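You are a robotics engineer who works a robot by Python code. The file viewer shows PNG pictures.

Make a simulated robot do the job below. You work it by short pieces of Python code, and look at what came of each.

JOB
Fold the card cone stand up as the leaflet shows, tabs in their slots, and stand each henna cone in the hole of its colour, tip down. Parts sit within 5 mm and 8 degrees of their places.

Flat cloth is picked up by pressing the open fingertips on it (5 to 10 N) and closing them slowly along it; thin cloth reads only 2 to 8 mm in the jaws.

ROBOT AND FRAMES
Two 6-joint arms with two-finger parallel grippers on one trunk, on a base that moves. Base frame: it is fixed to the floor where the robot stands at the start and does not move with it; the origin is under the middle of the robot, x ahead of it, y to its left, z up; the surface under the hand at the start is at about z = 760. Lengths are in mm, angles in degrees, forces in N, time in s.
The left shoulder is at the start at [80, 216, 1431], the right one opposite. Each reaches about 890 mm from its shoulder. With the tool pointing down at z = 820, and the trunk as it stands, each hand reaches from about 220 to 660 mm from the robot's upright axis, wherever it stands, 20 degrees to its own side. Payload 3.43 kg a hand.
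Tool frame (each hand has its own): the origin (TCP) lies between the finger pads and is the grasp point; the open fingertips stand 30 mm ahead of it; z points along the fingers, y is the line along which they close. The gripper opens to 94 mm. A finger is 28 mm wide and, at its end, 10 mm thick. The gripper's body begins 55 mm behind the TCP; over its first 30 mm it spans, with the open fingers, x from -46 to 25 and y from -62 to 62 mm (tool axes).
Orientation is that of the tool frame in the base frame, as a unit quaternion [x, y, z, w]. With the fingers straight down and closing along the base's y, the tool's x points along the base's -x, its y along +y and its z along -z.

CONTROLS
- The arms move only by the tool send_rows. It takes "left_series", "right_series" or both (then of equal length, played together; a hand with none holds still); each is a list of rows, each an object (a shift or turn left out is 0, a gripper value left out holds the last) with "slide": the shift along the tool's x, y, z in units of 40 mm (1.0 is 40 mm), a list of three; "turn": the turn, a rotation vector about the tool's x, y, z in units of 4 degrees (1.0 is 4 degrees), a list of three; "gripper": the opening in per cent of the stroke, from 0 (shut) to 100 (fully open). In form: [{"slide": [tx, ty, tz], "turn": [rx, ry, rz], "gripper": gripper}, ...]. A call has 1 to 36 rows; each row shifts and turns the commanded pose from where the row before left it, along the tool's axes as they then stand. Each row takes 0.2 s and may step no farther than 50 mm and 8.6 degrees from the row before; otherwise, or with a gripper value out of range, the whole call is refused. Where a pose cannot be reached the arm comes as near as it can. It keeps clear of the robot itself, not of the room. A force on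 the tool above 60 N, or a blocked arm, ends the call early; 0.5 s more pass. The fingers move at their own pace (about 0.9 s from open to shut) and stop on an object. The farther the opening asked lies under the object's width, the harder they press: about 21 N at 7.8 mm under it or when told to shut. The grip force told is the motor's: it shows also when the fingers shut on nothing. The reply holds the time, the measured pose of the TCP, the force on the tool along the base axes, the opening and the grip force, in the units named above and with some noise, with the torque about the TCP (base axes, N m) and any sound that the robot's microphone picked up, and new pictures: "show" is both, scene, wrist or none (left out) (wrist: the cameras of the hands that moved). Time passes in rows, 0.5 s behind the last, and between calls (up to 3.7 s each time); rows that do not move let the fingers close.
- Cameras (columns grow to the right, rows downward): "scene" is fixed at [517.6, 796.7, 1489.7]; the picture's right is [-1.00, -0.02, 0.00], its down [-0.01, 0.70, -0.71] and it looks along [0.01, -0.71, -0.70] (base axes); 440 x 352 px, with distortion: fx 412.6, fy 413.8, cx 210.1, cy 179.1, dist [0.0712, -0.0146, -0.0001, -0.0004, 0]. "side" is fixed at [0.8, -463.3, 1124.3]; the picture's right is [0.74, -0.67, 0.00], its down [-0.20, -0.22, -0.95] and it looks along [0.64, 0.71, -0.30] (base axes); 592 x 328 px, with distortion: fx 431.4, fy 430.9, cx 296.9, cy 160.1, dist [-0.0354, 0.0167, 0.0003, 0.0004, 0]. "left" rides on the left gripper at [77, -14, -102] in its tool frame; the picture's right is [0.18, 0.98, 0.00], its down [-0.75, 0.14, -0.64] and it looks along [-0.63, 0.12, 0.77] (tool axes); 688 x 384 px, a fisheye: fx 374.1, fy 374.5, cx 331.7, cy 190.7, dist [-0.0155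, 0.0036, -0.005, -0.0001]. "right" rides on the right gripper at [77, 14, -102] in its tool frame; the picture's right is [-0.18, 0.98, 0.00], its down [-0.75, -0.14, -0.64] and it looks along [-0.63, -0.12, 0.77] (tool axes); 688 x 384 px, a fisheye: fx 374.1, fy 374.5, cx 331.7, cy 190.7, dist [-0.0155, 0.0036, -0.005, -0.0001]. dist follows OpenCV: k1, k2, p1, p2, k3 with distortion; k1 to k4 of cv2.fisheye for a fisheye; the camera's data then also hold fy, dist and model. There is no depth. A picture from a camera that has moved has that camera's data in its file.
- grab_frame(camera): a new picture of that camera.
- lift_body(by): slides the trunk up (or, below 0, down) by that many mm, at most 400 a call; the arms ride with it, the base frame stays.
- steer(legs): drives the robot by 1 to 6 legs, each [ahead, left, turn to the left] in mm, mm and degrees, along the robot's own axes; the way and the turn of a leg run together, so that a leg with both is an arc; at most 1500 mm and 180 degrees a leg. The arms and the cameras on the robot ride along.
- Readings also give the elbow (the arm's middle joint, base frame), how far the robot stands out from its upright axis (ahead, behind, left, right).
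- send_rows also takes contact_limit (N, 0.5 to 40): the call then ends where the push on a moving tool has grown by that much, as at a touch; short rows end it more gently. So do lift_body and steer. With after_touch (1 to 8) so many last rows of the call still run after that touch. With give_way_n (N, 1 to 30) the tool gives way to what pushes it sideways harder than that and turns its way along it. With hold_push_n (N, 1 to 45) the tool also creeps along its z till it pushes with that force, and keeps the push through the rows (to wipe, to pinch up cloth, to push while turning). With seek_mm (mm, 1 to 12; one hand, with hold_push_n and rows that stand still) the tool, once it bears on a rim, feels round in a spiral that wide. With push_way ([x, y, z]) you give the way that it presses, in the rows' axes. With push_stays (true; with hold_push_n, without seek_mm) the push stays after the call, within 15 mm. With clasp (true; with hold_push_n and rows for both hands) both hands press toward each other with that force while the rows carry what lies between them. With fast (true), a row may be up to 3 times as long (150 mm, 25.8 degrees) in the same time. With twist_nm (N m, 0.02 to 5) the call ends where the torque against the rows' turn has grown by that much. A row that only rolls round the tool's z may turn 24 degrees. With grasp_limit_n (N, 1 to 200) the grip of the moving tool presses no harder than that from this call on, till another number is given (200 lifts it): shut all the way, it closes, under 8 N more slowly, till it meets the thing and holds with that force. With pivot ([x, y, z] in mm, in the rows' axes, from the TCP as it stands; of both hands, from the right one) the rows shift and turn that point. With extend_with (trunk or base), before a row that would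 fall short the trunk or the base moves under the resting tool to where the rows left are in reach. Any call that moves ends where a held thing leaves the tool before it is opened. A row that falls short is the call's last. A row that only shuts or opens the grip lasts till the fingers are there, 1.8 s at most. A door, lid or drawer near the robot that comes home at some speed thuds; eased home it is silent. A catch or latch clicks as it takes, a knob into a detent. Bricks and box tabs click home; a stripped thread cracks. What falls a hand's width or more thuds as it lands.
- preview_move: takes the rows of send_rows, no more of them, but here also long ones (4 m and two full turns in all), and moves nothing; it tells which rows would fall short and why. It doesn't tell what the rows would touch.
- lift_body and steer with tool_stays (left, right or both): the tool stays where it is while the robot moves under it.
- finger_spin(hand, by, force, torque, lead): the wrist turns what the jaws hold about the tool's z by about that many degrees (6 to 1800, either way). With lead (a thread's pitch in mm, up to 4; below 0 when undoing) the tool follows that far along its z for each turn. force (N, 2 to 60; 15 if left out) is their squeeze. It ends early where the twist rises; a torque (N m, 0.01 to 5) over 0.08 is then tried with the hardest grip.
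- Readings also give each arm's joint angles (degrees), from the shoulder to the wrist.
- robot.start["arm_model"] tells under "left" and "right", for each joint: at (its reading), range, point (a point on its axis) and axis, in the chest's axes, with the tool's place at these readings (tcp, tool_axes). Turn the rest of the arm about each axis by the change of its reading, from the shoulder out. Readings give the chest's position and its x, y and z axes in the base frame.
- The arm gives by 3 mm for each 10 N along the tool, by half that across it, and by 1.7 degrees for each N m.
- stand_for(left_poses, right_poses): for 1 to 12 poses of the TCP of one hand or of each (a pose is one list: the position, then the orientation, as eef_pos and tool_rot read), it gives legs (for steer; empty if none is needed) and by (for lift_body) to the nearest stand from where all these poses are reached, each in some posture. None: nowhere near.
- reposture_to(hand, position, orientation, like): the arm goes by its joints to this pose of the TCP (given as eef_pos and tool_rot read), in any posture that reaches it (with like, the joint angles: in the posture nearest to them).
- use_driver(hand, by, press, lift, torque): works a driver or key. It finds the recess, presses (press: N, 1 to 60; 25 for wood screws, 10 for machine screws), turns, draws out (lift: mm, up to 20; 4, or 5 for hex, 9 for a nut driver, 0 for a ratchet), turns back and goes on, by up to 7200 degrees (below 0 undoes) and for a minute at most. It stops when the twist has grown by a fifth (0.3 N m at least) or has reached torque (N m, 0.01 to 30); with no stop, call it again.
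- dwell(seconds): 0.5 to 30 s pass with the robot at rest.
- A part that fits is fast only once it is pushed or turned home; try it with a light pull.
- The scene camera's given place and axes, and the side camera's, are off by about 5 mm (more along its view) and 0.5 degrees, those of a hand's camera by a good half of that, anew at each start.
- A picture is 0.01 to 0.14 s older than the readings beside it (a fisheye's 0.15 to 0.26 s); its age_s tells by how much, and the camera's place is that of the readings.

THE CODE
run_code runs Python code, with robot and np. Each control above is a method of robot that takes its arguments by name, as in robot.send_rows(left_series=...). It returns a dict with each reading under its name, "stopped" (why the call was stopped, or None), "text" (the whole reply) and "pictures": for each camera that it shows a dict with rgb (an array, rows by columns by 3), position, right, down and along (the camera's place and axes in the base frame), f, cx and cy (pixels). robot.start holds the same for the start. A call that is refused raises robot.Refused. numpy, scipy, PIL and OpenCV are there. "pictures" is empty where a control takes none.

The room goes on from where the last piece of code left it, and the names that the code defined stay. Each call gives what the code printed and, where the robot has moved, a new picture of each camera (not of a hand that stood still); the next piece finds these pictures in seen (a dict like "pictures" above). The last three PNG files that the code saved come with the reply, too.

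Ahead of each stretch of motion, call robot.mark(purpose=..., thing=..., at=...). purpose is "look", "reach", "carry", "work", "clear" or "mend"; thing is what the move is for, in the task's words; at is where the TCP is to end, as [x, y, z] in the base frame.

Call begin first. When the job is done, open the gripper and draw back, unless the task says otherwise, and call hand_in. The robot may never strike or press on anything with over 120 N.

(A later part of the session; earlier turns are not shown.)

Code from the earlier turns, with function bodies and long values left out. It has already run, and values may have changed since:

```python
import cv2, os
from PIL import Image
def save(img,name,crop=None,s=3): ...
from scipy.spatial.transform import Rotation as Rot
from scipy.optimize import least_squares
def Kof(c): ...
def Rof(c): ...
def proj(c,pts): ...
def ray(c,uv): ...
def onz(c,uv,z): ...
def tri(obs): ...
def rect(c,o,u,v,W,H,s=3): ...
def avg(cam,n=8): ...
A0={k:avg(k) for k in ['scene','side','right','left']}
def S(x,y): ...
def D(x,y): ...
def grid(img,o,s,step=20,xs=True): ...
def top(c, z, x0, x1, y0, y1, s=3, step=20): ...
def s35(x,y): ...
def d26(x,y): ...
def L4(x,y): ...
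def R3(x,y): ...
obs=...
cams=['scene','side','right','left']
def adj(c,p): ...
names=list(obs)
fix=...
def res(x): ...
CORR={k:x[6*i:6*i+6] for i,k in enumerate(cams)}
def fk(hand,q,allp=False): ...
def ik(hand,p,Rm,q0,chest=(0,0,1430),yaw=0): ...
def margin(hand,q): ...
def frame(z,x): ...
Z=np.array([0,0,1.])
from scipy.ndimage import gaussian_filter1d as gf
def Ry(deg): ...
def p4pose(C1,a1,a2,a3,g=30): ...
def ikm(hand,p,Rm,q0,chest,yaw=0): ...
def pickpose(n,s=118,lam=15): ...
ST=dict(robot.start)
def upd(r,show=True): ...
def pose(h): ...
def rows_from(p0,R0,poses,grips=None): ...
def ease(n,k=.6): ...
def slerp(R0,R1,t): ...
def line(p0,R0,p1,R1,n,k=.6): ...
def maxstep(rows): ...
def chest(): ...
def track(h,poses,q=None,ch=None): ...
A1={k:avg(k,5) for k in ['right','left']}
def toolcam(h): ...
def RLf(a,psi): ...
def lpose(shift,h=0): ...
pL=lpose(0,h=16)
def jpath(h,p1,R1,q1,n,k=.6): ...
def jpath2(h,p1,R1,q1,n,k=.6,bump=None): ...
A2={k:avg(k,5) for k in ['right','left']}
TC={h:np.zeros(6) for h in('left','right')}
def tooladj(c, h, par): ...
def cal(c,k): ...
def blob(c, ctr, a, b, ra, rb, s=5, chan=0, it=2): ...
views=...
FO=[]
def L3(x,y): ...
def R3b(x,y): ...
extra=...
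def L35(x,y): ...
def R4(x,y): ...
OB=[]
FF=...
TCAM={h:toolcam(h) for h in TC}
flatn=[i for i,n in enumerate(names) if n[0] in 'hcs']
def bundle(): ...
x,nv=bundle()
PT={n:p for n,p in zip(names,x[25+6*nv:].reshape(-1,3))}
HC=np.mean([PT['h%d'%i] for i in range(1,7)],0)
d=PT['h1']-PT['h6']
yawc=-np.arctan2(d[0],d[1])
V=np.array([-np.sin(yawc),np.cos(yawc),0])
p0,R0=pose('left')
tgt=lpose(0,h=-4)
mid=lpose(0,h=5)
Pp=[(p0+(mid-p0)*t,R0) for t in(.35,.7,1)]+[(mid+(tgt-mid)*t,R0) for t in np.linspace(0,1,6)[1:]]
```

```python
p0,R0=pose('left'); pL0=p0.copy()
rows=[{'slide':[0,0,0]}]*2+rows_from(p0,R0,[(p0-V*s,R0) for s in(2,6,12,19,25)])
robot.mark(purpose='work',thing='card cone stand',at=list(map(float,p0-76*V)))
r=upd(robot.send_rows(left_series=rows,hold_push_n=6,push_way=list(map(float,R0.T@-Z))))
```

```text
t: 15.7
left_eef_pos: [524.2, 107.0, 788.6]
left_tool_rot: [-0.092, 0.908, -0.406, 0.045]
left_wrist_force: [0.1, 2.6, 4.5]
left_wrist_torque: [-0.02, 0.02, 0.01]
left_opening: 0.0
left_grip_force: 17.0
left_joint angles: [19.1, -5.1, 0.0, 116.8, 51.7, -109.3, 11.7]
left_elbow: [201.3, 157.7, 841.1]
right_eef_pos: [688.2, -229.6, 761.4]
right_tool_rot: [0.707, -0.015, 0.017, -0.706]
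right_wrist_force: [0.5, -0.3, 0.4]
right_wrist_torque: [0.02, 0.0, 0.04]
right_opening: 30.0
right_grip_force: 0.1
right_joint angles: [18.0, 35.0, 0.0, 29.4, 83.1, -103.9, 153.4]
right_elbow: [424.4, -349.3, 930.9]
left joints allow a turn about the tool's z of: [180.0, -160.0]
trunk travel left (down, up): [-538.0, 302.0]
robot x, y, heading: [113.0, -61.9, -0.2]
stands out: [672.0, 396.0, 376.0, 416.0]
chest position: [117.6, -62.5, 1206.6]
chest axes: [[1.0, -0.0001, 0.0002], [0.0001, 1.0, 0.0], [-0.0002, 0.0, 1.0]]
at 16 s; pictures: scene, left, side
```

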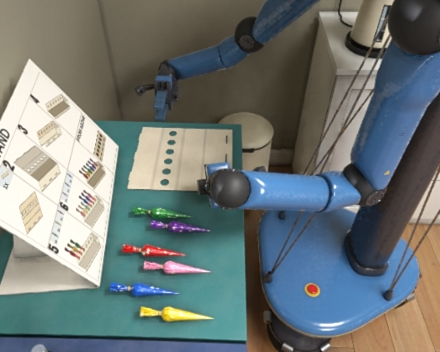

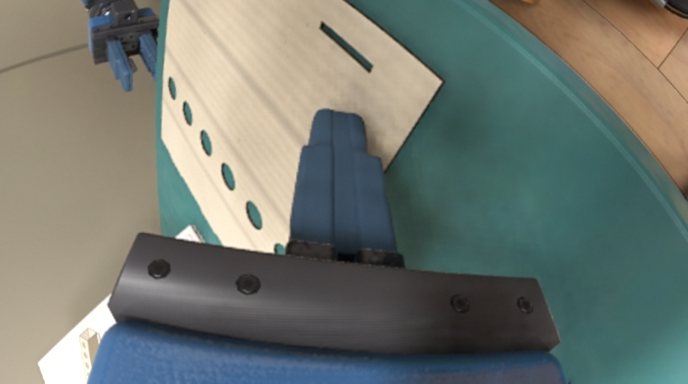

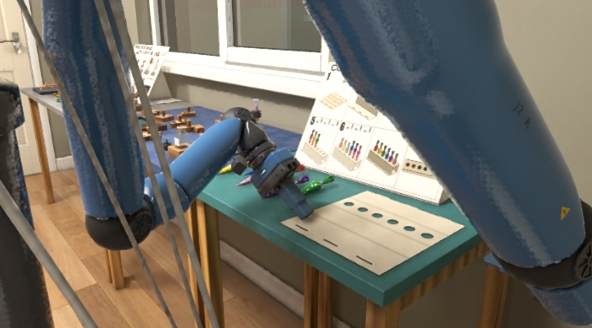

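```python
def fitcard(cs,HCg,yaw,use,z=761.88,verbose=True):
    for it in range(2):
        Uu=np.array([np.cos(yaw),np.sin(yaw),0]);Vv=np.array([-np.sin(yaw),np.cos(yaw),0]); M=[];O=[];Wt=[]
        for k,(hs,ss) in use.items():
            cc=cal(cs[k],k)
            for i in hs:
                m=np.array([0,(2.5-i)*38.]); p,ar=blob(cc,HCg+m[0]*Uu+m[1]*Vv,Uu,Vv,17,17,it=3); M.append(m);O.append(p[:2]);Wt.append(k)
            for i in ss:
                m=np.array([-150.4,(1-i)*76.5]); p,ar=blob(cc,HCg+m[0]*Uu+m[1]*Vv,Uu,Vv,9,26,it=3); M.append(m);O.append(p[:2]);Wt.append(k)
        M=np.array(M);O=np.array(O)
        f=lambda x:(M@np.array([[np.cos(x[2]),np.sin(x[2])],[-np.sin(x[2]),np.cos(x[2])]])+x[:2]-O).ravel()
        s=least_squares(f,[HCg[0],HCg[1],yaw],loss='soft_l1',f_scale=.5); HCg=np.array([s.x[0],s.x[1],z]); yaw=s.x[2]
    if verbose: print(HCg,np.degrees(yaw),[(k,*np.round(e,1).tolist()) for k,e in zip(Wt,s.fun.reshape(-1,2))])
    return HCg,yaw
B={k:avg(k,4) for k in ['scene','side','left']}
H1,y1=fitcard(B,HC-24*V,yawc,{'scene':(range(6),[1,2]),'side':(range(6),range(3))})
H1,y1=fitcard(B,H1,y1,{'left':(range(1,6),[0])})
```

```text
[643.65 -12.64 761.88] -1.4038121316880796 [('scene', 0.0, 0.4), ('scene', 0.1, 0.5), ('scene', 0.0, 0.1), ('scene', 0.0, -0.1), ('scene', 0.0, 0.2), ('scene', -0.0, 0.5), ('scene', -0.5, -15.5), ('scene', -0.3, 0.0), ('side', 0.3, -0.3), ('side', 0.3, -0.1), ('side', 0.2, -0.3), ('side', 0.2, -0.2), ('side', 0.2, -0.1), ('side', 0.0, 0.0), ('side', -0.2, 1.0), ('side', -0.4, -1.4), ('side', -0.3, 0.1)]
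[642.31 -11.17 761.88] -1.3337067289975617 [('left', 0.1, 0.3), ('left', 0.2, 0.1), ('left', 0.1, -0.1), ('left', 0.1, -0.1), ('left', -0.0, -0.4), ('left', -1.8, 0.3)]
at 16 s; pictures: none, as the robot has not moved
```

```python
p0,R0=pose('left'); ct=p0+R0@np.array([0,10,30.])
Pp=[]
for t in ease(11,.7):
    Rz=Rot.from_euler('z',-3*t,degrees=True).as_matrix()
    Pp.append((ct-V*58*t+Rz@(p0-ct),Rz@R0))
rows=rows_from(p0,R0,Pp)+[{'slide':[0,0,0]}]
robot.mark(purpose='work',thing='card cone stand',at=list(map(float,Pp[-1][0])))
r=upd(robot.send_rows(left_series=rows,hold_push_n=7,push_way=list(map(float,R0.T@-Z))))
B={k:avg(k,5) for k in ['scene','side','left','right']}
H1,y1=fitcard(B,H1-57*V,y1-np.radians(.8),{'scene':(range(6),[2]),'side':(range(5),range(3))})
H2,y2=fitcard(B,H1,y1,{'left':(range(1,6),[0])})
save(B['right'],'a.png',(200,0,480,280),4)
```

```text
t: 18.2
left_eef_pos: [523.2, 49.6, 790.5]
left_tool_rot: [-0.068, 0.91, -0.407, 0.031]
left_wrist_force: [0.0, 2.6, 6.2]
left_wrist_torque: [-0.03, 0.0, 0.01]
left_opening: 0.0
left_grip_force: 16.7
left_joint angles: [8.7, -6.0, 0.0, 117.7, 50.3, -104.4, 16.4]
left_elbow: [194.9, 154.5, 845.0]
right_eef_pos: [688.1, -229.4, 761.5]
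right_tool_rot: [0.707, -0.015, 0.017, -0.706]
right_wrist_force: [-0.3, -0.1, -0.5]
right_wrist_torque: [0.02, -0.03, -0.03]
right_opening: 30.0
right_grip_force: 0.0
right_joint angles: [18.0, 35.0, 0.0, 29.4, 83.1, -103.9, 153.4]
right_elbow: [424.4, -349.3, 930.9]
left joints allow a turn about the tool's z of: [180.0, -150.0]
trunk travel left (down, up): [-538.0, 302.0]
robot x, y, heading: [113.0, -61.8, -0.2]
stands out: [672.0, 396.0, 364.0, 416.0]
chest position: [117.5, -62.3, 1206.6]
chest axes: [[1.0, 0.0, 0.0003], [0.0, 1.0, -0.0002], [-0.0003, 0.0002, 1.0]]
[642.44 -68.93 761.88] -1.1970217981820823 [('scene', -0.0, 0.2), ('scene', -0.0, -0.1), ('scene', 0.3, -0.2), ('scene', 0.0, -0.3), ('scene', -0.0, 0.1), ('scene', 0.2, -0.6), ('scene', -0.3, -1.0), ('side', 0.2, 0.3), ('side', 0.4, 0.3), ('side', 0.2, 0.3), ('side', -0.1, -0.2), ('side', 0.1, 0.5), ('side', -0.3, 0.3), ('side', -0.4, -0.6), ('side', -0.4, 0.5)]
[638.15 -65.98 761.88] -1.2514036413017877 [('left', 0.0, 1.0), ('left', 0.1, 0.4), ('left', 0.0, -0.4), ('left', 0.0, -1.0), ('left', 0.4, -1.5), ('left', -4.3, 2.1)]
at 18 s; pictures: scene, left, side, a.png
```

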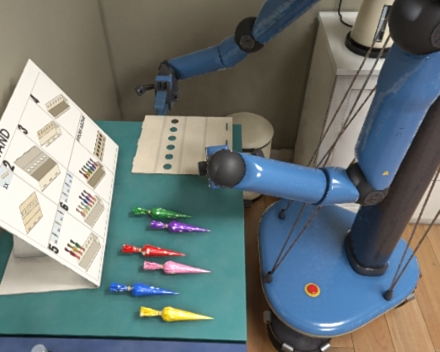

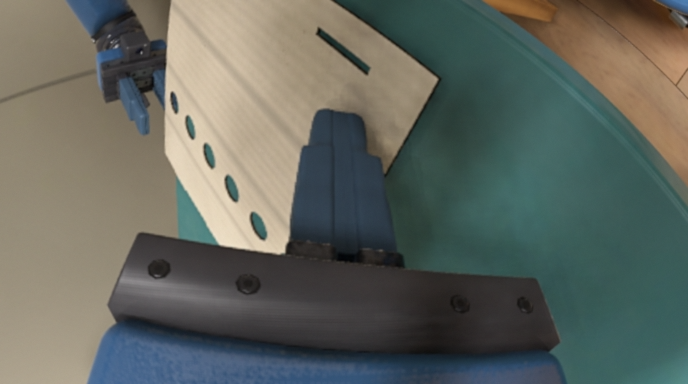

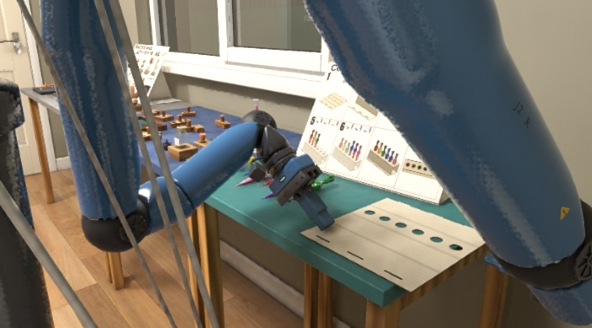

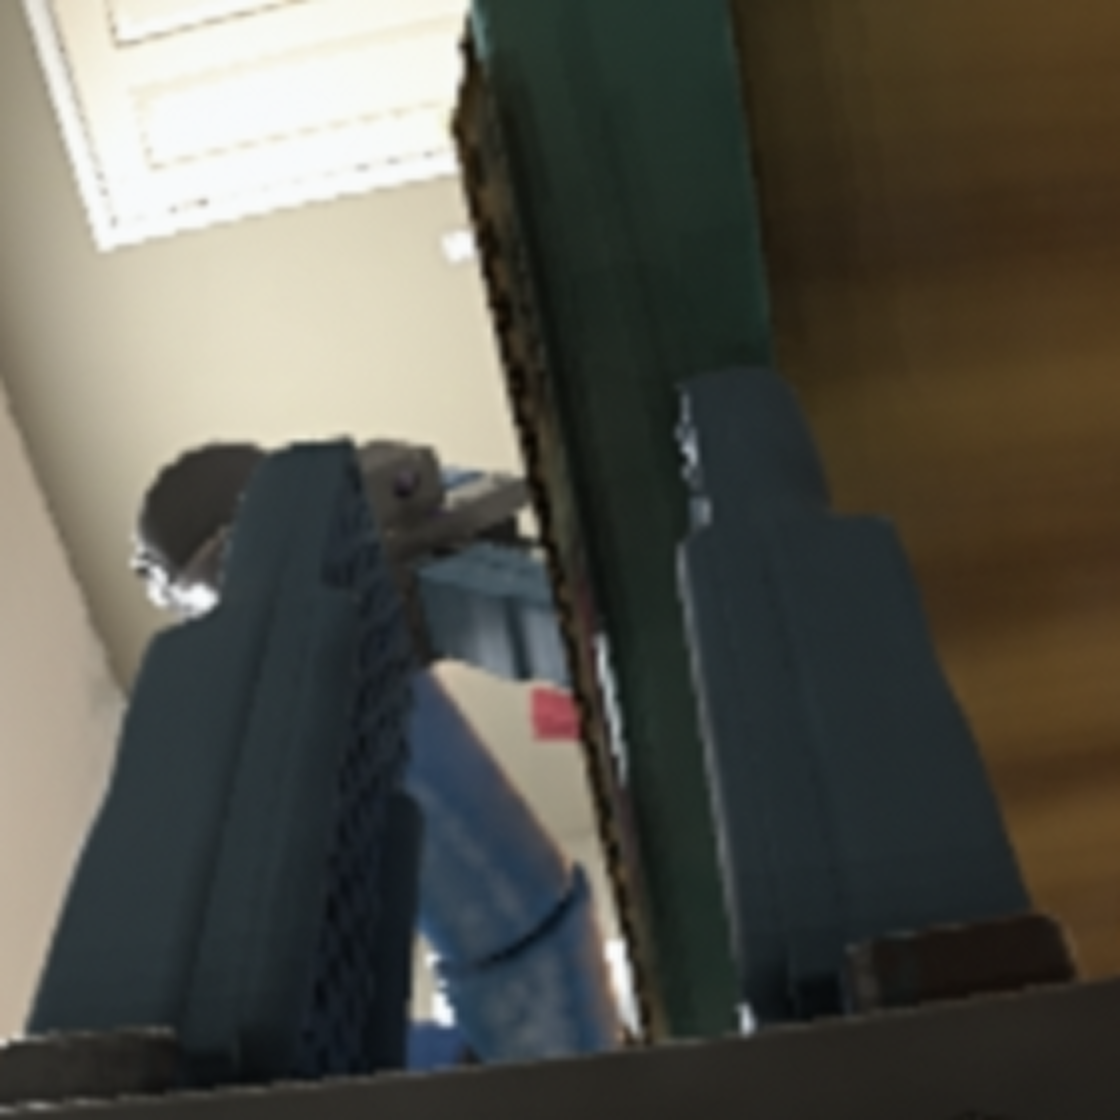

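```python
for c,k in((A2['right'],'right'),(A1['right'],'right'),(A0['right'],'right'),(A0['side'],'side'),(A0['scene'],'scene')):
    cc=cal(c,k); im=rect(cc,[660,-145,759.4],[0,-1,0],[1,0,0],35,60,4).astype(float)[...,1].mean(0)
    g=np.gradient(gf(im,2)); print(k,-145-np.argmax(np.abs(g))/4)
HCf=H1.copy(); yawf=y1
U=np.array([np.cos(yawf),np.sin(yawf),0]); V=np.array([-np.sin(yawf),np.cos(yawf),0])
C1=HCf-90*U-1.25*Z
cc=cal(B['right'],'right')
im=cv2.resize(B['right']['rgb'],None,fx=4,fy=4,interpolation=cv2.INTER_CUBIC)
for u_ in np.arange(-60,182,6):
    for dz in(-1.25,1.25):
        uv=proj(cc,C1+u_*U-120.3*V+dz*Z)[0]; cv2.circle(im,(int((uv[0]+.5)*4),int((uv[1]+.5)*4)),2,(255,0,0),-1)
Image.fromarray(im[0:1100,1000:1700]).save('a.png')
VO=-126.3
def hand_at(a1,a2,a3,vo=None):
    p,th=p4pose(C1+V*(VO if vo is None else vo),a1,a2,a3); return p,frame(V,Ry(th)@U)
key=np.array([(0,0,0),(10,12,5),(50,24,9),(90,28,10),(90,86,14),(90,83.5,96.5),(90,90,90)])
Pp=[hand_at(*(a+(b-a)*t)) for a,b in zip(key[:-1],key[1:]) for t in np.linspace(0,1,5)]
Q,E=track('right',Pp); print(Q.min(0),Q.max(0),E.max(),Pp[0][0])
```

```text
right -161.5
right -164.5
right -165.0
side -163.0
scene -160.25
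[  13.91  -11.21    0.     24.9    84.   -113.35  -92.88] [  24.57   37.35    0.    111.19   96.01 -101.22  151.67] 0.03199563044786625 [ 699.78 -196.46  760.63]
at 18 s; pictures: a.png
```

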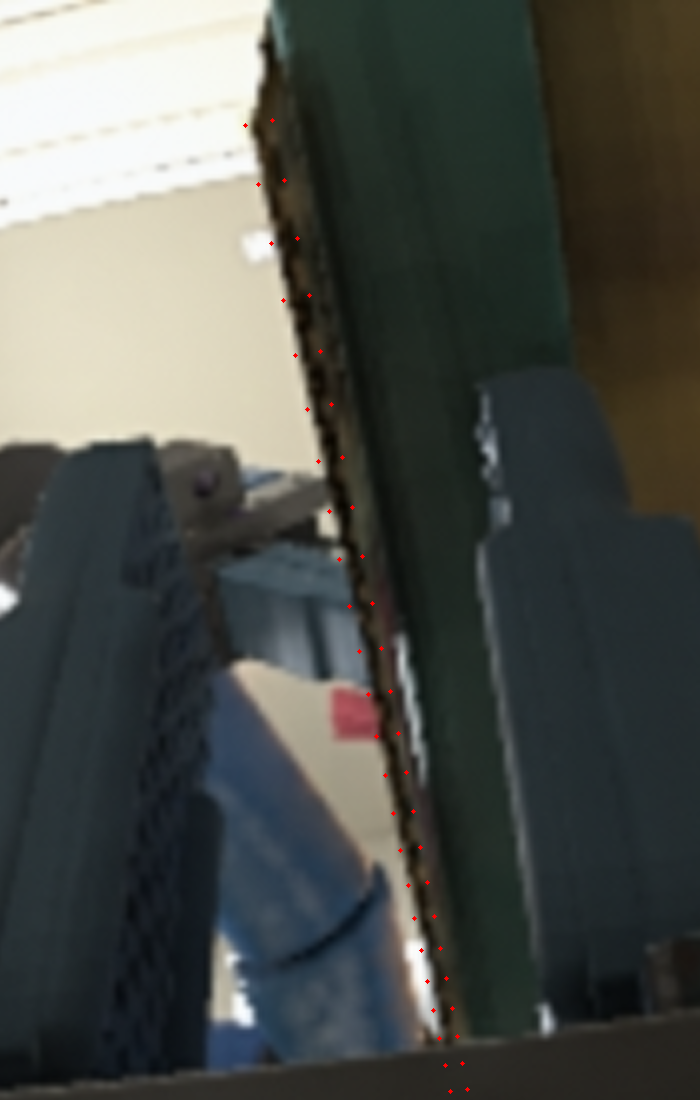

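```python
VO=-127.5
p0,R0=pose('left')
robot.mark(purpose='work',thing='card cone stand',at=list(map(float,p0)))
r=upd(robot.send_rows(left_series=[{'slide':[0,0,0]}]*4,hold_push_n=14,push_way=list(map(float,R0.T@-Z)),push_stays=True))
p0,R0=pose('right'); p1,R1=hand_at(0,0,0); p1=p1+[0,0,-.3]
rows=rows_from(p0,R0,line(p0,R0,p1,R1,7,.8),[None,None,None,24,20,16,12])
robot.mark(purpose='reach',thing='card cone stand',at=list(map(float,p1)))
r=upd(robot.send_rows(right_series=rows,contact_limit=5)); print(p1)
```

```text
t: 19.2
left_eef_pos: [522.4, 49.1, 788.4]
left_tool_rot: [-0.067, 0.909, -0.41, 0.033]
left_wrist_force: [-0.2, 2.9, 13.7]
left_mean force: [-0.33, 2.57, 10.99]
left_still pressing with: 14
left_wrist_torque: [-0.21, -0.05, 0.06]
left_opening: 0.0
left_grip_force: 16.1
left_joint angles: [8.9, -6.1, 0.0, 117.3, 50.6, -104.1, 15.9]
left_elbow: [194.9, 154.5, 845.0]
right_eef_pos: [687.6, -229.5, 761.8]
right_tool_rot: [0.707, -0.015, 0.017, -0.706]
right_wrist_force: [0.5, 0.2, 0.1]
right_mean force: [0.02, -0.09, 0.1]
right_wrist_torque: [-0.03, 0.01, 0.01]
right_opening: 30.0
right_grip_force: 0.1
right_joint angles: [18.0, 35.0, 0.0, 29.4, 83.1, -103.9, 153.3]
right_elbow: [422.9, -350.8, 933.4]
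left joints allow a turn about the tool's z of: [180.0, -150.0]
trunk travel left (down, up): [-538.0, 302.0]
robot x, y, heading: [113.0, -61.8, -0.2]
stands out: [671.0, 396.0, 364.0, 416.0]
chest position: [114.7, -61.2, 1207.7]
chest axes: [[1.0, -0.0001, 0.001], [0.0001, 1.0, 0.0], [-0.001, 0.0, 1.0]]
t: 21.1
left_eef_pos: [522.4, 49.1, 788.3]
left_tool_rot: [-0.067, 0.909, -0.41, 0.032]
left_wrist_force: [-0.1, 2.1, 14.3]
left_still pressing with: 14
left_wrist_torque: [-0.19, -0.03, 0.02]
left_opening: 0.0
left_grip_force: 16.5
left_joint angles: [9.0, -6.1, 0.0, 117.3, 50.6, -104.1, 15.9]
left_elbow: [194.9, 154.5, 845.0]
right_eef_pos: [700.4, -197.0, 759.1]
right_tool_rot: [-0.707, 0.006, -0.005, 0.708]
right_wrist_force: [0.4, 0.2, -0.6]
right_wrist_torque: [0.02, 0.02, 0.03]
right_opening: 10.9
right_grip_force: 0.0
right_joint angles: [14.0, 41.1, 0.0, 17.0, 83.1, -101.1, 147.6]
right_elbow: [455.4, -341.7, 959.5]
right joints allow a turn about the tool's z of: [30.0, -320.0]
trunk travel left (down, up): [-538.0, 302.0]
robot x, y, heading: [113.0, -61.8, -0.2]
stands out: [686.0, 396.0, 364.0, 383.0]
chest position: [114.9, -61.1, 1207.6]
chest axes: [[1.0, -0.0001, 0.0008], [0.0001, 1.0, 0.0], [-0.0008, 0.0, 1.0]]
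[ 699.76 -197.66  760.33]
at 21 s; pictures: scene, right, side
```

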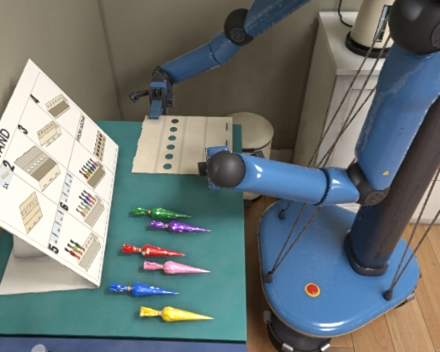

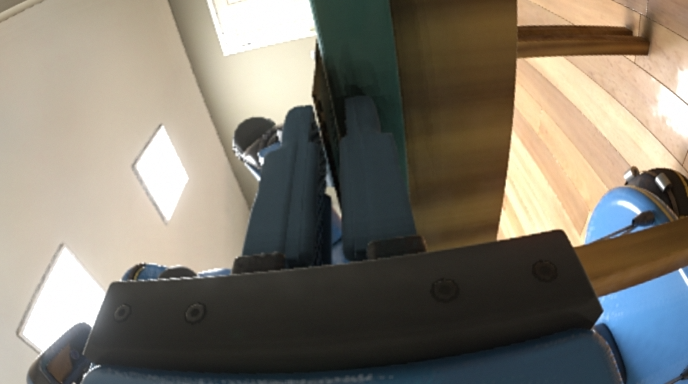

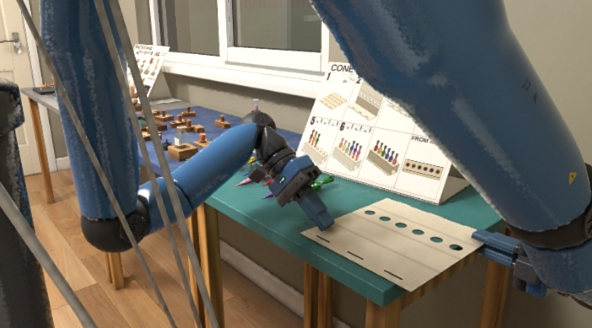

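```python
B['right']=avg('right',5); cc=cal(B['right'],'right')
tcr=tooladj(TCAM['right'],'right',TC['right'])
im=cv2.resize(B['right']['rgb'],None,fx=6,fy=6,interpolation=cv2.INTER_CUBIC)
im=np.clip((im/255.)**.6*255,0,255).astype(np.uint8)
def dot(im,uv,s,col,r=2): cv2.circle(im,(int((uv[0]+.5)*s),int((uv[1]+.5)*s)),r,col,-1)
for xx in np.arange(-100,33,3):
    for yy in(-1.25,1.25): dot(im,proj(tcr,[xx,yy,7])[0],6,(255,0,0))
for zz in np.arange(-20,31,3):
    for yy in(-5.45,5.45): dot(im,proj(tcr,[14,yy,zz])[0],6,(0,255,0))
Image.fromarray(im[100:1500,1600:2400]).save('a.png')
```

```text
at 21 s; pictures: a.png
```

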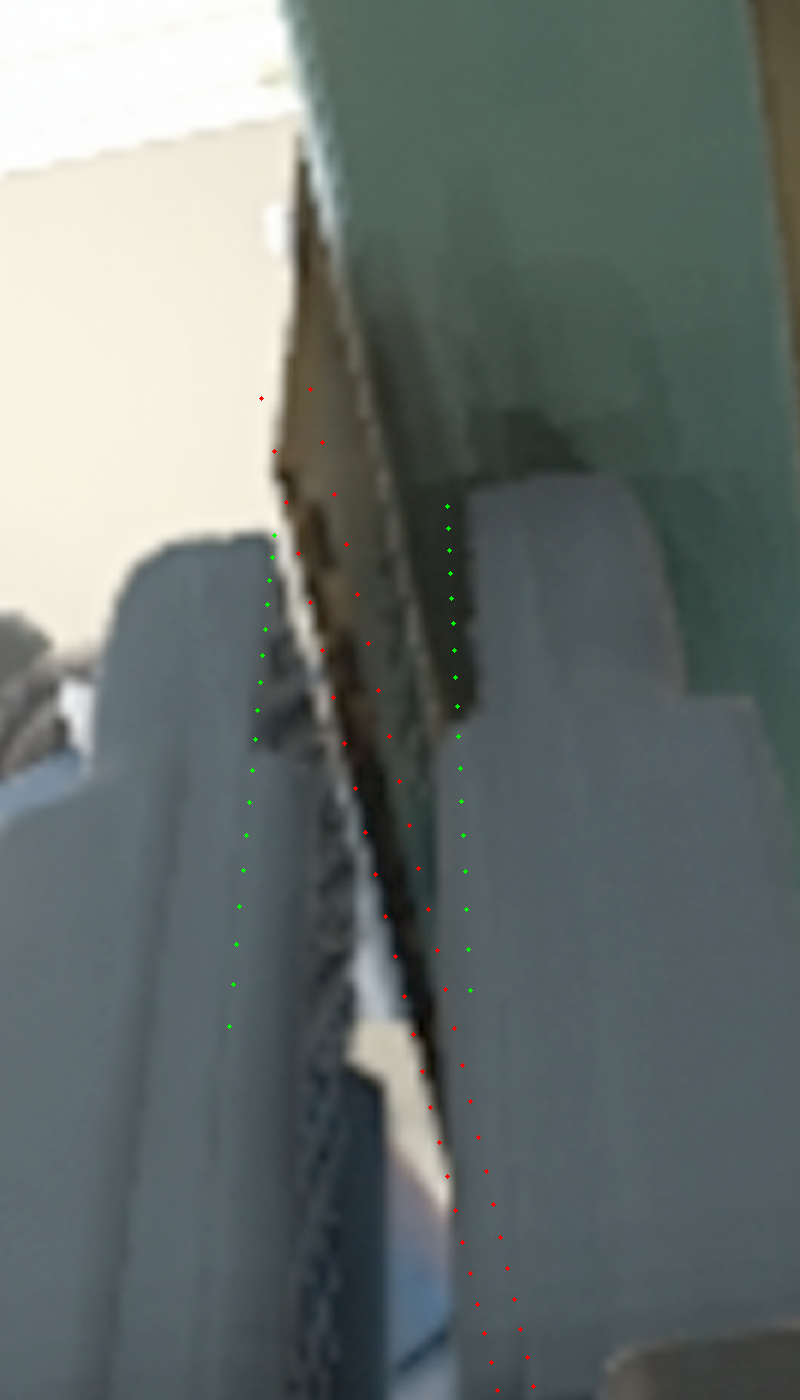

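```python
p0,R0=pose('right')
robot.mark(purpose='reach',thing='card cone stand',at=list(map(float,p0+Z)))
r=upd(robot.send_rows(right_series=rows_from(p0,R0,[(p0+Z,R0)],[0])+[{'gripper':0}]*2),False)
print(ST['right_eef_pos'],ST['right_opening'],ST['right_grip_force'],ST['right_wrist_force'],ST['right_wrist_torque'],ST['stopped'])
from scipy.interpolate import PchipInterpolator
cur=np.array([0,0,0.])
def foldrows(keys,n,k=.5):
    keys=np.array([cur]+list(keys),float)
    # parametrise by the larger of turn and travel
    tt=np.linspace(0,1,len(keys)); f=PchipInterpolator(tt,keys) if len(keys)>2 else (lambda t:keys[0]+np.outer(t,keys[1]-keys[0]))
    td=np.linspace(0,1,200); ad=f(td); pd=np.array([hand_at(*a)[0] for a in ad])
    s=np.r_[0,np.cumsum(np.hypot(np.linalg.norm(np.diff(pd,axis=0),axis=1)/2,np.diff(ad.sum(1))))]
    an=f(np.interp(ease(n,k)*s[-1],s,td)); Pp=[hand_at(*a) for a in an]
    return rows_from(*hand_at(*cur),Pp),an[-1]
def brief(h):
    print(h,ST[h+'_eef_pos'],ST[h+'_tool_rot'],'F',ST[h+'_wrist_force'],ST.get(h+'_mean force'),'T',ST[h+'_wrist_torque'],'open',ST[h+'_opening'],ST[h+'_grip_force'],'q',ST[h+'_joint angles'])
def notes(r):
    for l in r['text'].split('\n'):
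        if not any(l.startswith(a) for a in('left_eef','left_tool','left_wrist','left_open','left_grip','left_joint','left_elbow','right_eef','right_tool','right_wrist','right_open','right_grip','right_joint','right_elbow','trunk','robot x','stands','chest','left joints','right joints')): print('  ',l)
rows,nxt=foldrows([(10,12,5),(25,18,7)],12); print(maxstep(rows))
robot.mark(purpose='work',thing='card cone stand',at=list(map(float,hand_at(*nxt)[0])))
r=upd(robot.send_rows(right_series=rows),False); cur=nxt
brief('right');brief('left');notes(r);print(hand_at(*cur)[0])
```

```text
[700.1, -196.5, 760.9] 1.4 20.9 [-1.4, 0.3, 2.2] [0.0, 0.02, -0.07] None
(np.float64(10.189437578311061), np.float64(5.231391870098468))
right [668.3, -197.2, 849.5] [0.646, 0.292, 0.304, -0.636] F [1.4, -1.6, -1.0] [0.17, 0.08, 1.5] T [-0.04, 0.1, -0.02] open 1.4 21.5 q [14.9, 21.4, 0.0, 69.4, 89.9, -103.7, 131.0]
left [522.4, 48.8, 788.4] [-0.066, 0.909, -0.41, 0.032] F [-0.6, 1.6, 14.3] [0.02, 2.11, 14.03] T [-0.2, -0.02, -0.06] open 0.0 17.3 q [8.9, -6.1, 0.0, 117.3, 50.6, -104.2, 15.8]
   t: 25.3
   left_still pressing with: 14
[ 667.31 -196.98  849.89]
at 25 s; pictures: scene, right, side
```

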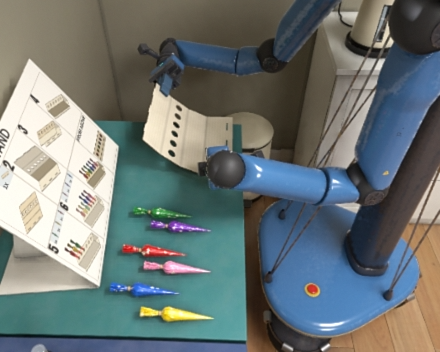

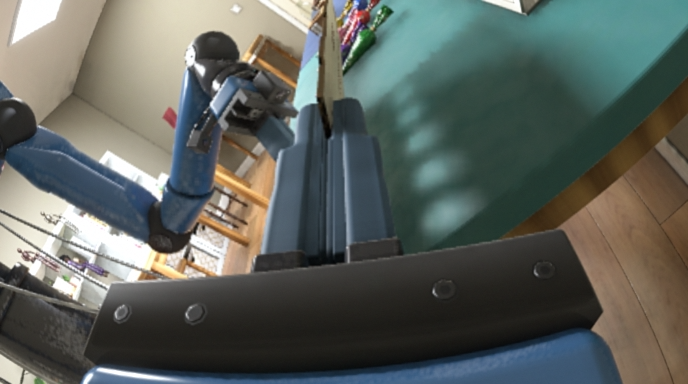

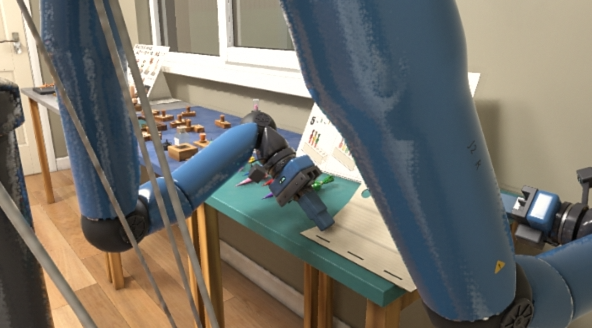

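```python
def cardlines(a1,a2,a3,C=None):
    C=C1 if C is None else C
    d=lambda a: Ry(a)@U
    P_=[C-75*U,C,C+60*d(a1)];P_.append(P_[-1]+60*d(a1+a2));P_.append(P_[-1]+59*d(a1+a2+a3))
    pts=[]
    for a,b in zip(P_[:-1],P_[1:]):
        for t in np.linspace(0,1,7):
            for s in(-120.3,120.3): pts.append(a+(b-a)*t+s*V)
    for p in P_:
        for s in np.linspace(-120,120,17): pts.append(p+s*V)
    for i in range(6): pts.append((P_[2]+P_[3])/2+V*(2.5-i)*38)
    return np.array(pts)
def overlay(c,k,pts,name,crop,s,gam=1):
    cc=cal(c,k); im=cv2.resize(c['rgb'],None,fx=s,fy=s,interpolation=cv2.INTER_CUBIC)
    if gam!=1: im=np.clip((im/255.)**gam*255,0,255).astype(np.uint8)
    for uv in proj(cc,pts):
        if np.all(np.abs(uv)<3000): dot(im,uv,s,(255,0,0))
    Image.fromarray(im[crop[1]*s:crop[3]*s,crop[0]*s:crop[2]*s]).save(name)
rows,nxt=foldrows([(55,24,9),(90,27,10)],17); print(maxstep(rows))
robot.mark(purpose='work',thing='card cone stand',at=list(map(float,hand_at(*nxt)[0])))
r=upd(robot.send_rows(right_series=rows),False); cur=nxt
brief('right');brief('left');notes(r);print(hand_at(*cur)[0])
overlay(avg('scene',3),'scene',cardlines(*cur),'a.png',(130,40,290,200),6)
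overlay(avg('left',3),'left',cardlines(*cur),'b.png',(0,0,480,260),3)
```

```text
(np.float64(13.32554863308827), np.float64(5.634803154245241))
right [505.6, -194.1, 897.4] [0.324, 0.63, 0.636, -0.305] F [-1.0, 5.1, 1.4] [0.17, 0.08, 1.5] T [-0.12, 0.03, -0.27] open 1.4 21.2 q [21.8, -3.8, 0.0, 110.3, 95.7, -109.3, 70.4]
left [522.2, 48.6, 788.3] [-0.067, 0.908, -0.412, 0.032] F [-0.7, -0.4, 14.2] [0.02, 2.11, 14.03] T [-0.24, -0.03, -0.02] open 0.0 16.2 q [8.8, -6.1, 0.0, 117.2, 50.8, -104.0, 15.8]
   t: 29.1
   left_still pressing with: 14
[ 504.51 -193.58  898.05]
at 29 s; pictures: scene, right, side, a.png, b.png
```

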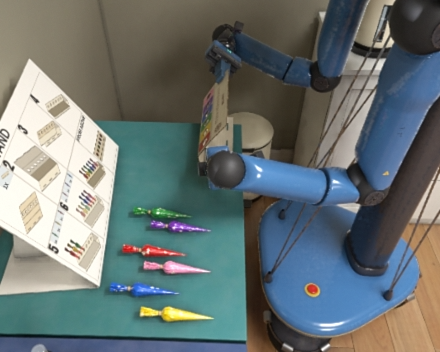

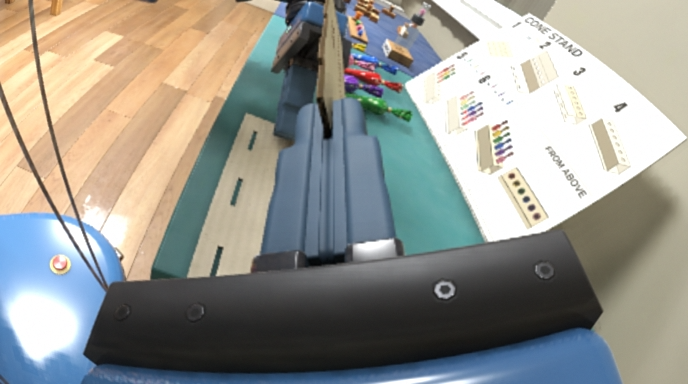

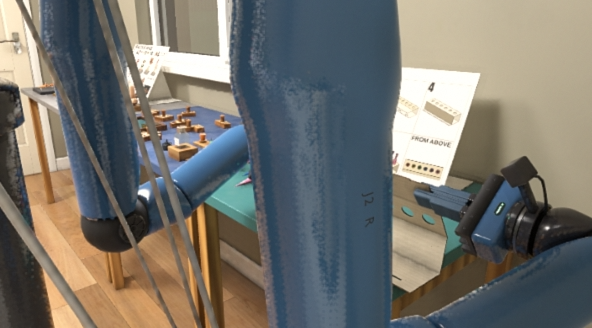

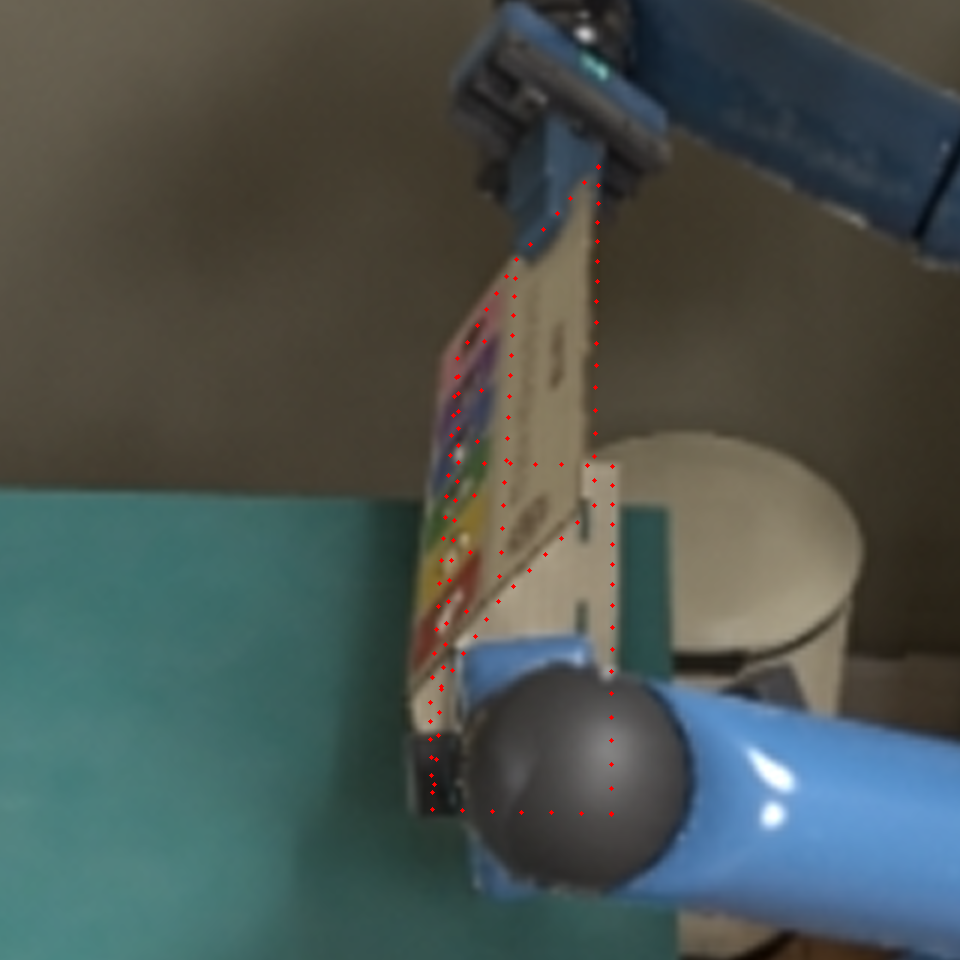

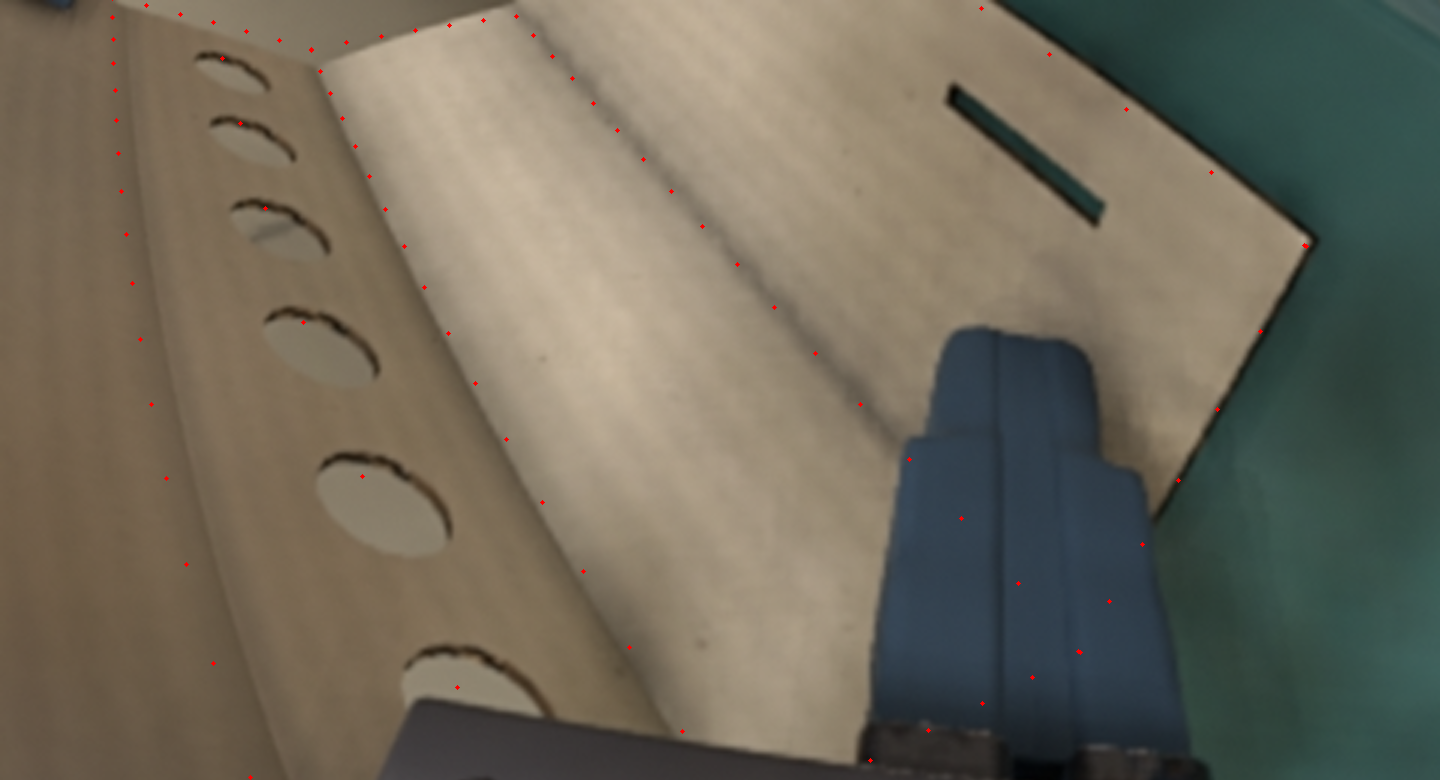

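```python
B={k:avg(k,5) for k in ['scene','side','left','right']}
T_=2.0
def chain(x):
    # x: C1x,C1y,yaw,a1,a2,a3 -> hinge points (mid-plane), panel directions, inward normals
    yw=np.radians(x[2]);u=np.array([np.cos(yw),np.sin(yw),0]);v=np.array([-np.sin(yw),np.cos(yw),0])
    an=np.radians(np.cumsum([0,x[3],x[4],x[5]])); d=[np.cos(a)*u+np.sin(a)*Z for a in an]; n=[-np.sin(a)*u+np.cos(a)*Z for a in an]
    c1=np.array([x[0],x[1],761.88-T_/2]); c2=c1+60*d[1]; c3=c2+60*d[2]
    return [c1,c1,c2,c3],d,n,v
def cp(x,i,s,w,side=1):
    o,d,n,v=chain(x); return o[i]+s*d[i]+w*v+side*n[i]*T_/2
def linedist(cc,a,b,uv):
    d=ray(cc,uv)[0]; nn=np.cross(a-cc['position'],b-cc['position']); return d@nn/np.linalg.norm(nn)*cc['f']
pts_l=[((2,30,95),None),((2,30,57),L3(479,690)),((2,30,19),L3(384,504)),((2,30,-19),L3(322,348)),((2,30,-57),L3(281,230)),((2,30,-95),L3(253,142))]
save(B['left'],'a.png',(0,0,480,260),3); save(B['right'],'b.png',(150,0,450,290),4); save(B['side'],'c.png',(370,150,500,320),6)
print(proj(cal(B['left'],'left'),[cp([*C1[:2],-1.2,85,35,7],2,30,w) for w in(95,57,19,-19,-57,-95)])*3)
```

```text
[[467.69 696.34]
 [371.44 487.71]
 [310.66 333.33]
 [271.35 219.15]
 [244.94 133.16]
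 [226.51  66.89]]
at 29 s; pictures: a.png, b.png, c.png
```

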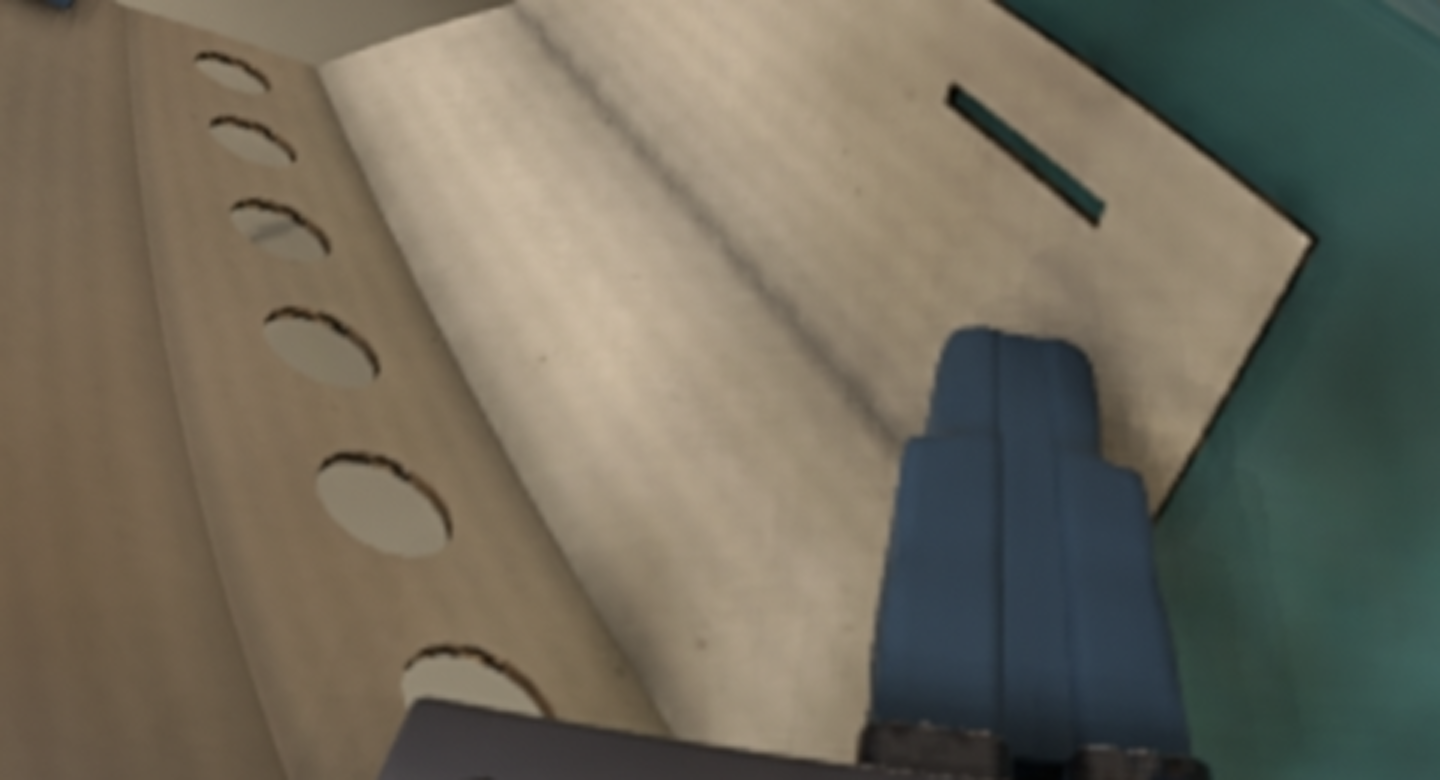

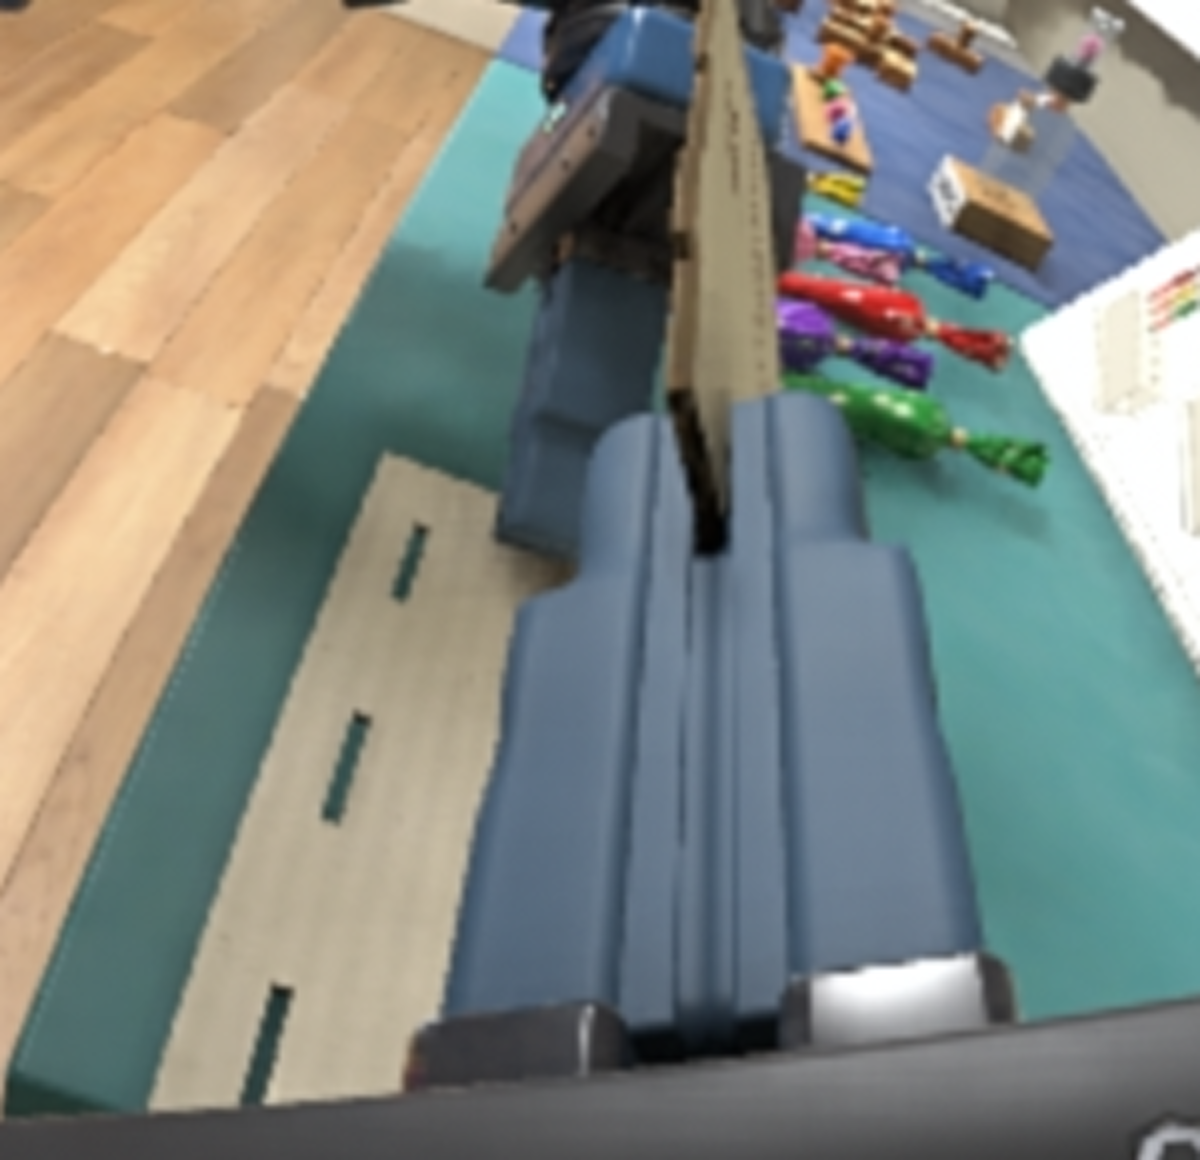

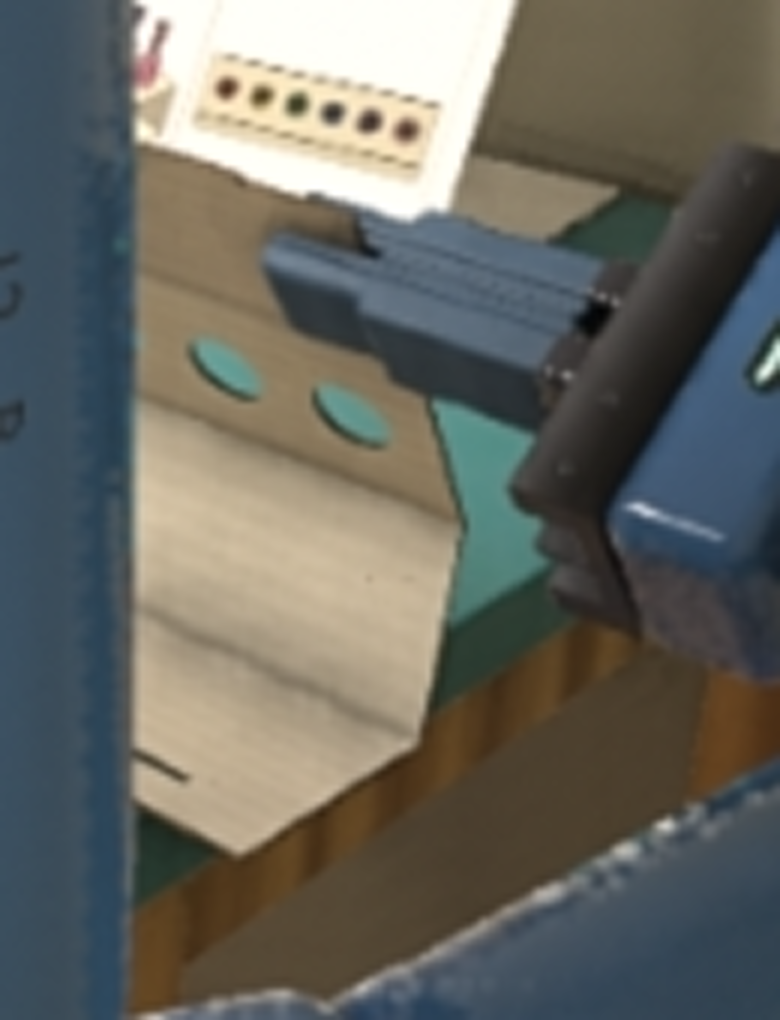

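```python
def D6(x,y): return ((x+.5)/6-.5+370,(y+.5)/6-.5+150)
def R4b(x,y): return ((x+.5)/4-.5+150,(y+.5)/4-.5)
def S6(x,y): return ((x+.5)/6-.5+130,(y+.5)/6-.5+40)
FP=[('left',(2,30,57),L3(384,504)),('left',(2,30,19),L3(322,348)),('left',(2,30,-19),L3(281,230)),('left',(2,30,-57),L3(253,142)),('left',(2,30,-95),L3(232,73)),
('left',(1,59.6,-120.3),L3(318,66)),('left',(0,-75,120.3),L3(1312,241)),('left',(0,-60.3,76.5),L3(1026,156)),('left',(0,-1,-120.3),L3(514,3)),('left',(2,60,-120.3),L3(124,4)),
('side',(0,-75,-120.3),D6(240,855)),('side',(0,-1,-120.3),D6(417,744)),('side',(1,59.6,-120.3),D6(461,528)),('side',(2,30,-95),D6(352,414)),('side',(2,30,-57),D6(226,369)),
('right',(0,-75,120.3),R4b(386,451)),('right',(0,-60.3,76.5),R4b(410,562)),('right',(0,-60.3,0),R4b(347,767)),('right',(3,58.7,-120.3),R4b(671,392)),
('scene',(3,58.7,120.3),S6(583,512)),('scene',(3,0,120.3),S6(455,643)),('scene',(2,0,120.3),S6(413,692)),('scene',(0,-75,-120.3),S6(619,463))]
FP[0:5]=[('left',(2,30,w),uv) for w,uv in zip((57,19,-19,-57,-95),(L3(384,504),L3(322,348),L3(281,230),L3(253,142),L3(232,73)))]
FL=[('left',(1,59.6),L3(673,730)),('left',(2,60),L3(288,778)),('left',(2,60),L3(180,420)),('left',(0,-1),L3(895,440))]
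def fitchain(B,FP,FL,x0,free=('left','right')):
    cs={k:cal(B[k],k) for k in B}
    def res(x):
        c=dict(cs); r=[]
        for j,k in enumerate(free): c[k]=adj(cs[k],x[6+6*j:12+6*j]); r+=list(x[6+6*j:12+6*j]/[1,1,1,.15,.15,.15])
        for k,m,uv in FP: r+=list((proj(c[k],cp(x,*m))[0]-uv)/.6)
        for k,m,uv in FL: r.append(linedist(c[k],cp(x,*m,-100),cp(x,*m,100),uv)/1.)
        return np.array(r)
    s=least_squares(res,np.r_[x0,np.zeros(6*len(free))],loss='soft_l1'); print(s.x,'\n',s.fun[6*len(free):].round(1)); return s.x[:6]
xf=fitchain(B,FP,FL,[*C1[:2],-1.2,85,35,7]); print(C1, cp(xf,3,30,VO,0))
```

```text
[550.34 -68.17  -1.86  80.68  39.24   7.9   -0.26  -1.24   1.03   0.06  -0.01  -0.02   0.37  -0.22  -1.48   0.04   0.01  -0.06] 
 [  0.3  -0.4  -0.2  -0.6  -0.3   0.1  -0.3  -0.1   0.5   0.2  -1.1   0.4  -0.3   3.8   0.1  -3.8   0.9   0.1   0.5   0.7   0.3  -0.1  -0.4  -0.4
   0.1  -0.4  -0.5   0.6  -0.5  -0.2   1.    0.5   0.   -0.5  -0.6  -0.3  -0.    0.3  -0.9  -0.2   8.  -10.7  -0.9   2.7   0.2   0.1  -0.3  -0.6
  -0.1   1.4]
[552.45 -67.05 760.63] [ 507.63 -194.35  895.79]
at 29 s; pictures: none, as the robot has not moved
```

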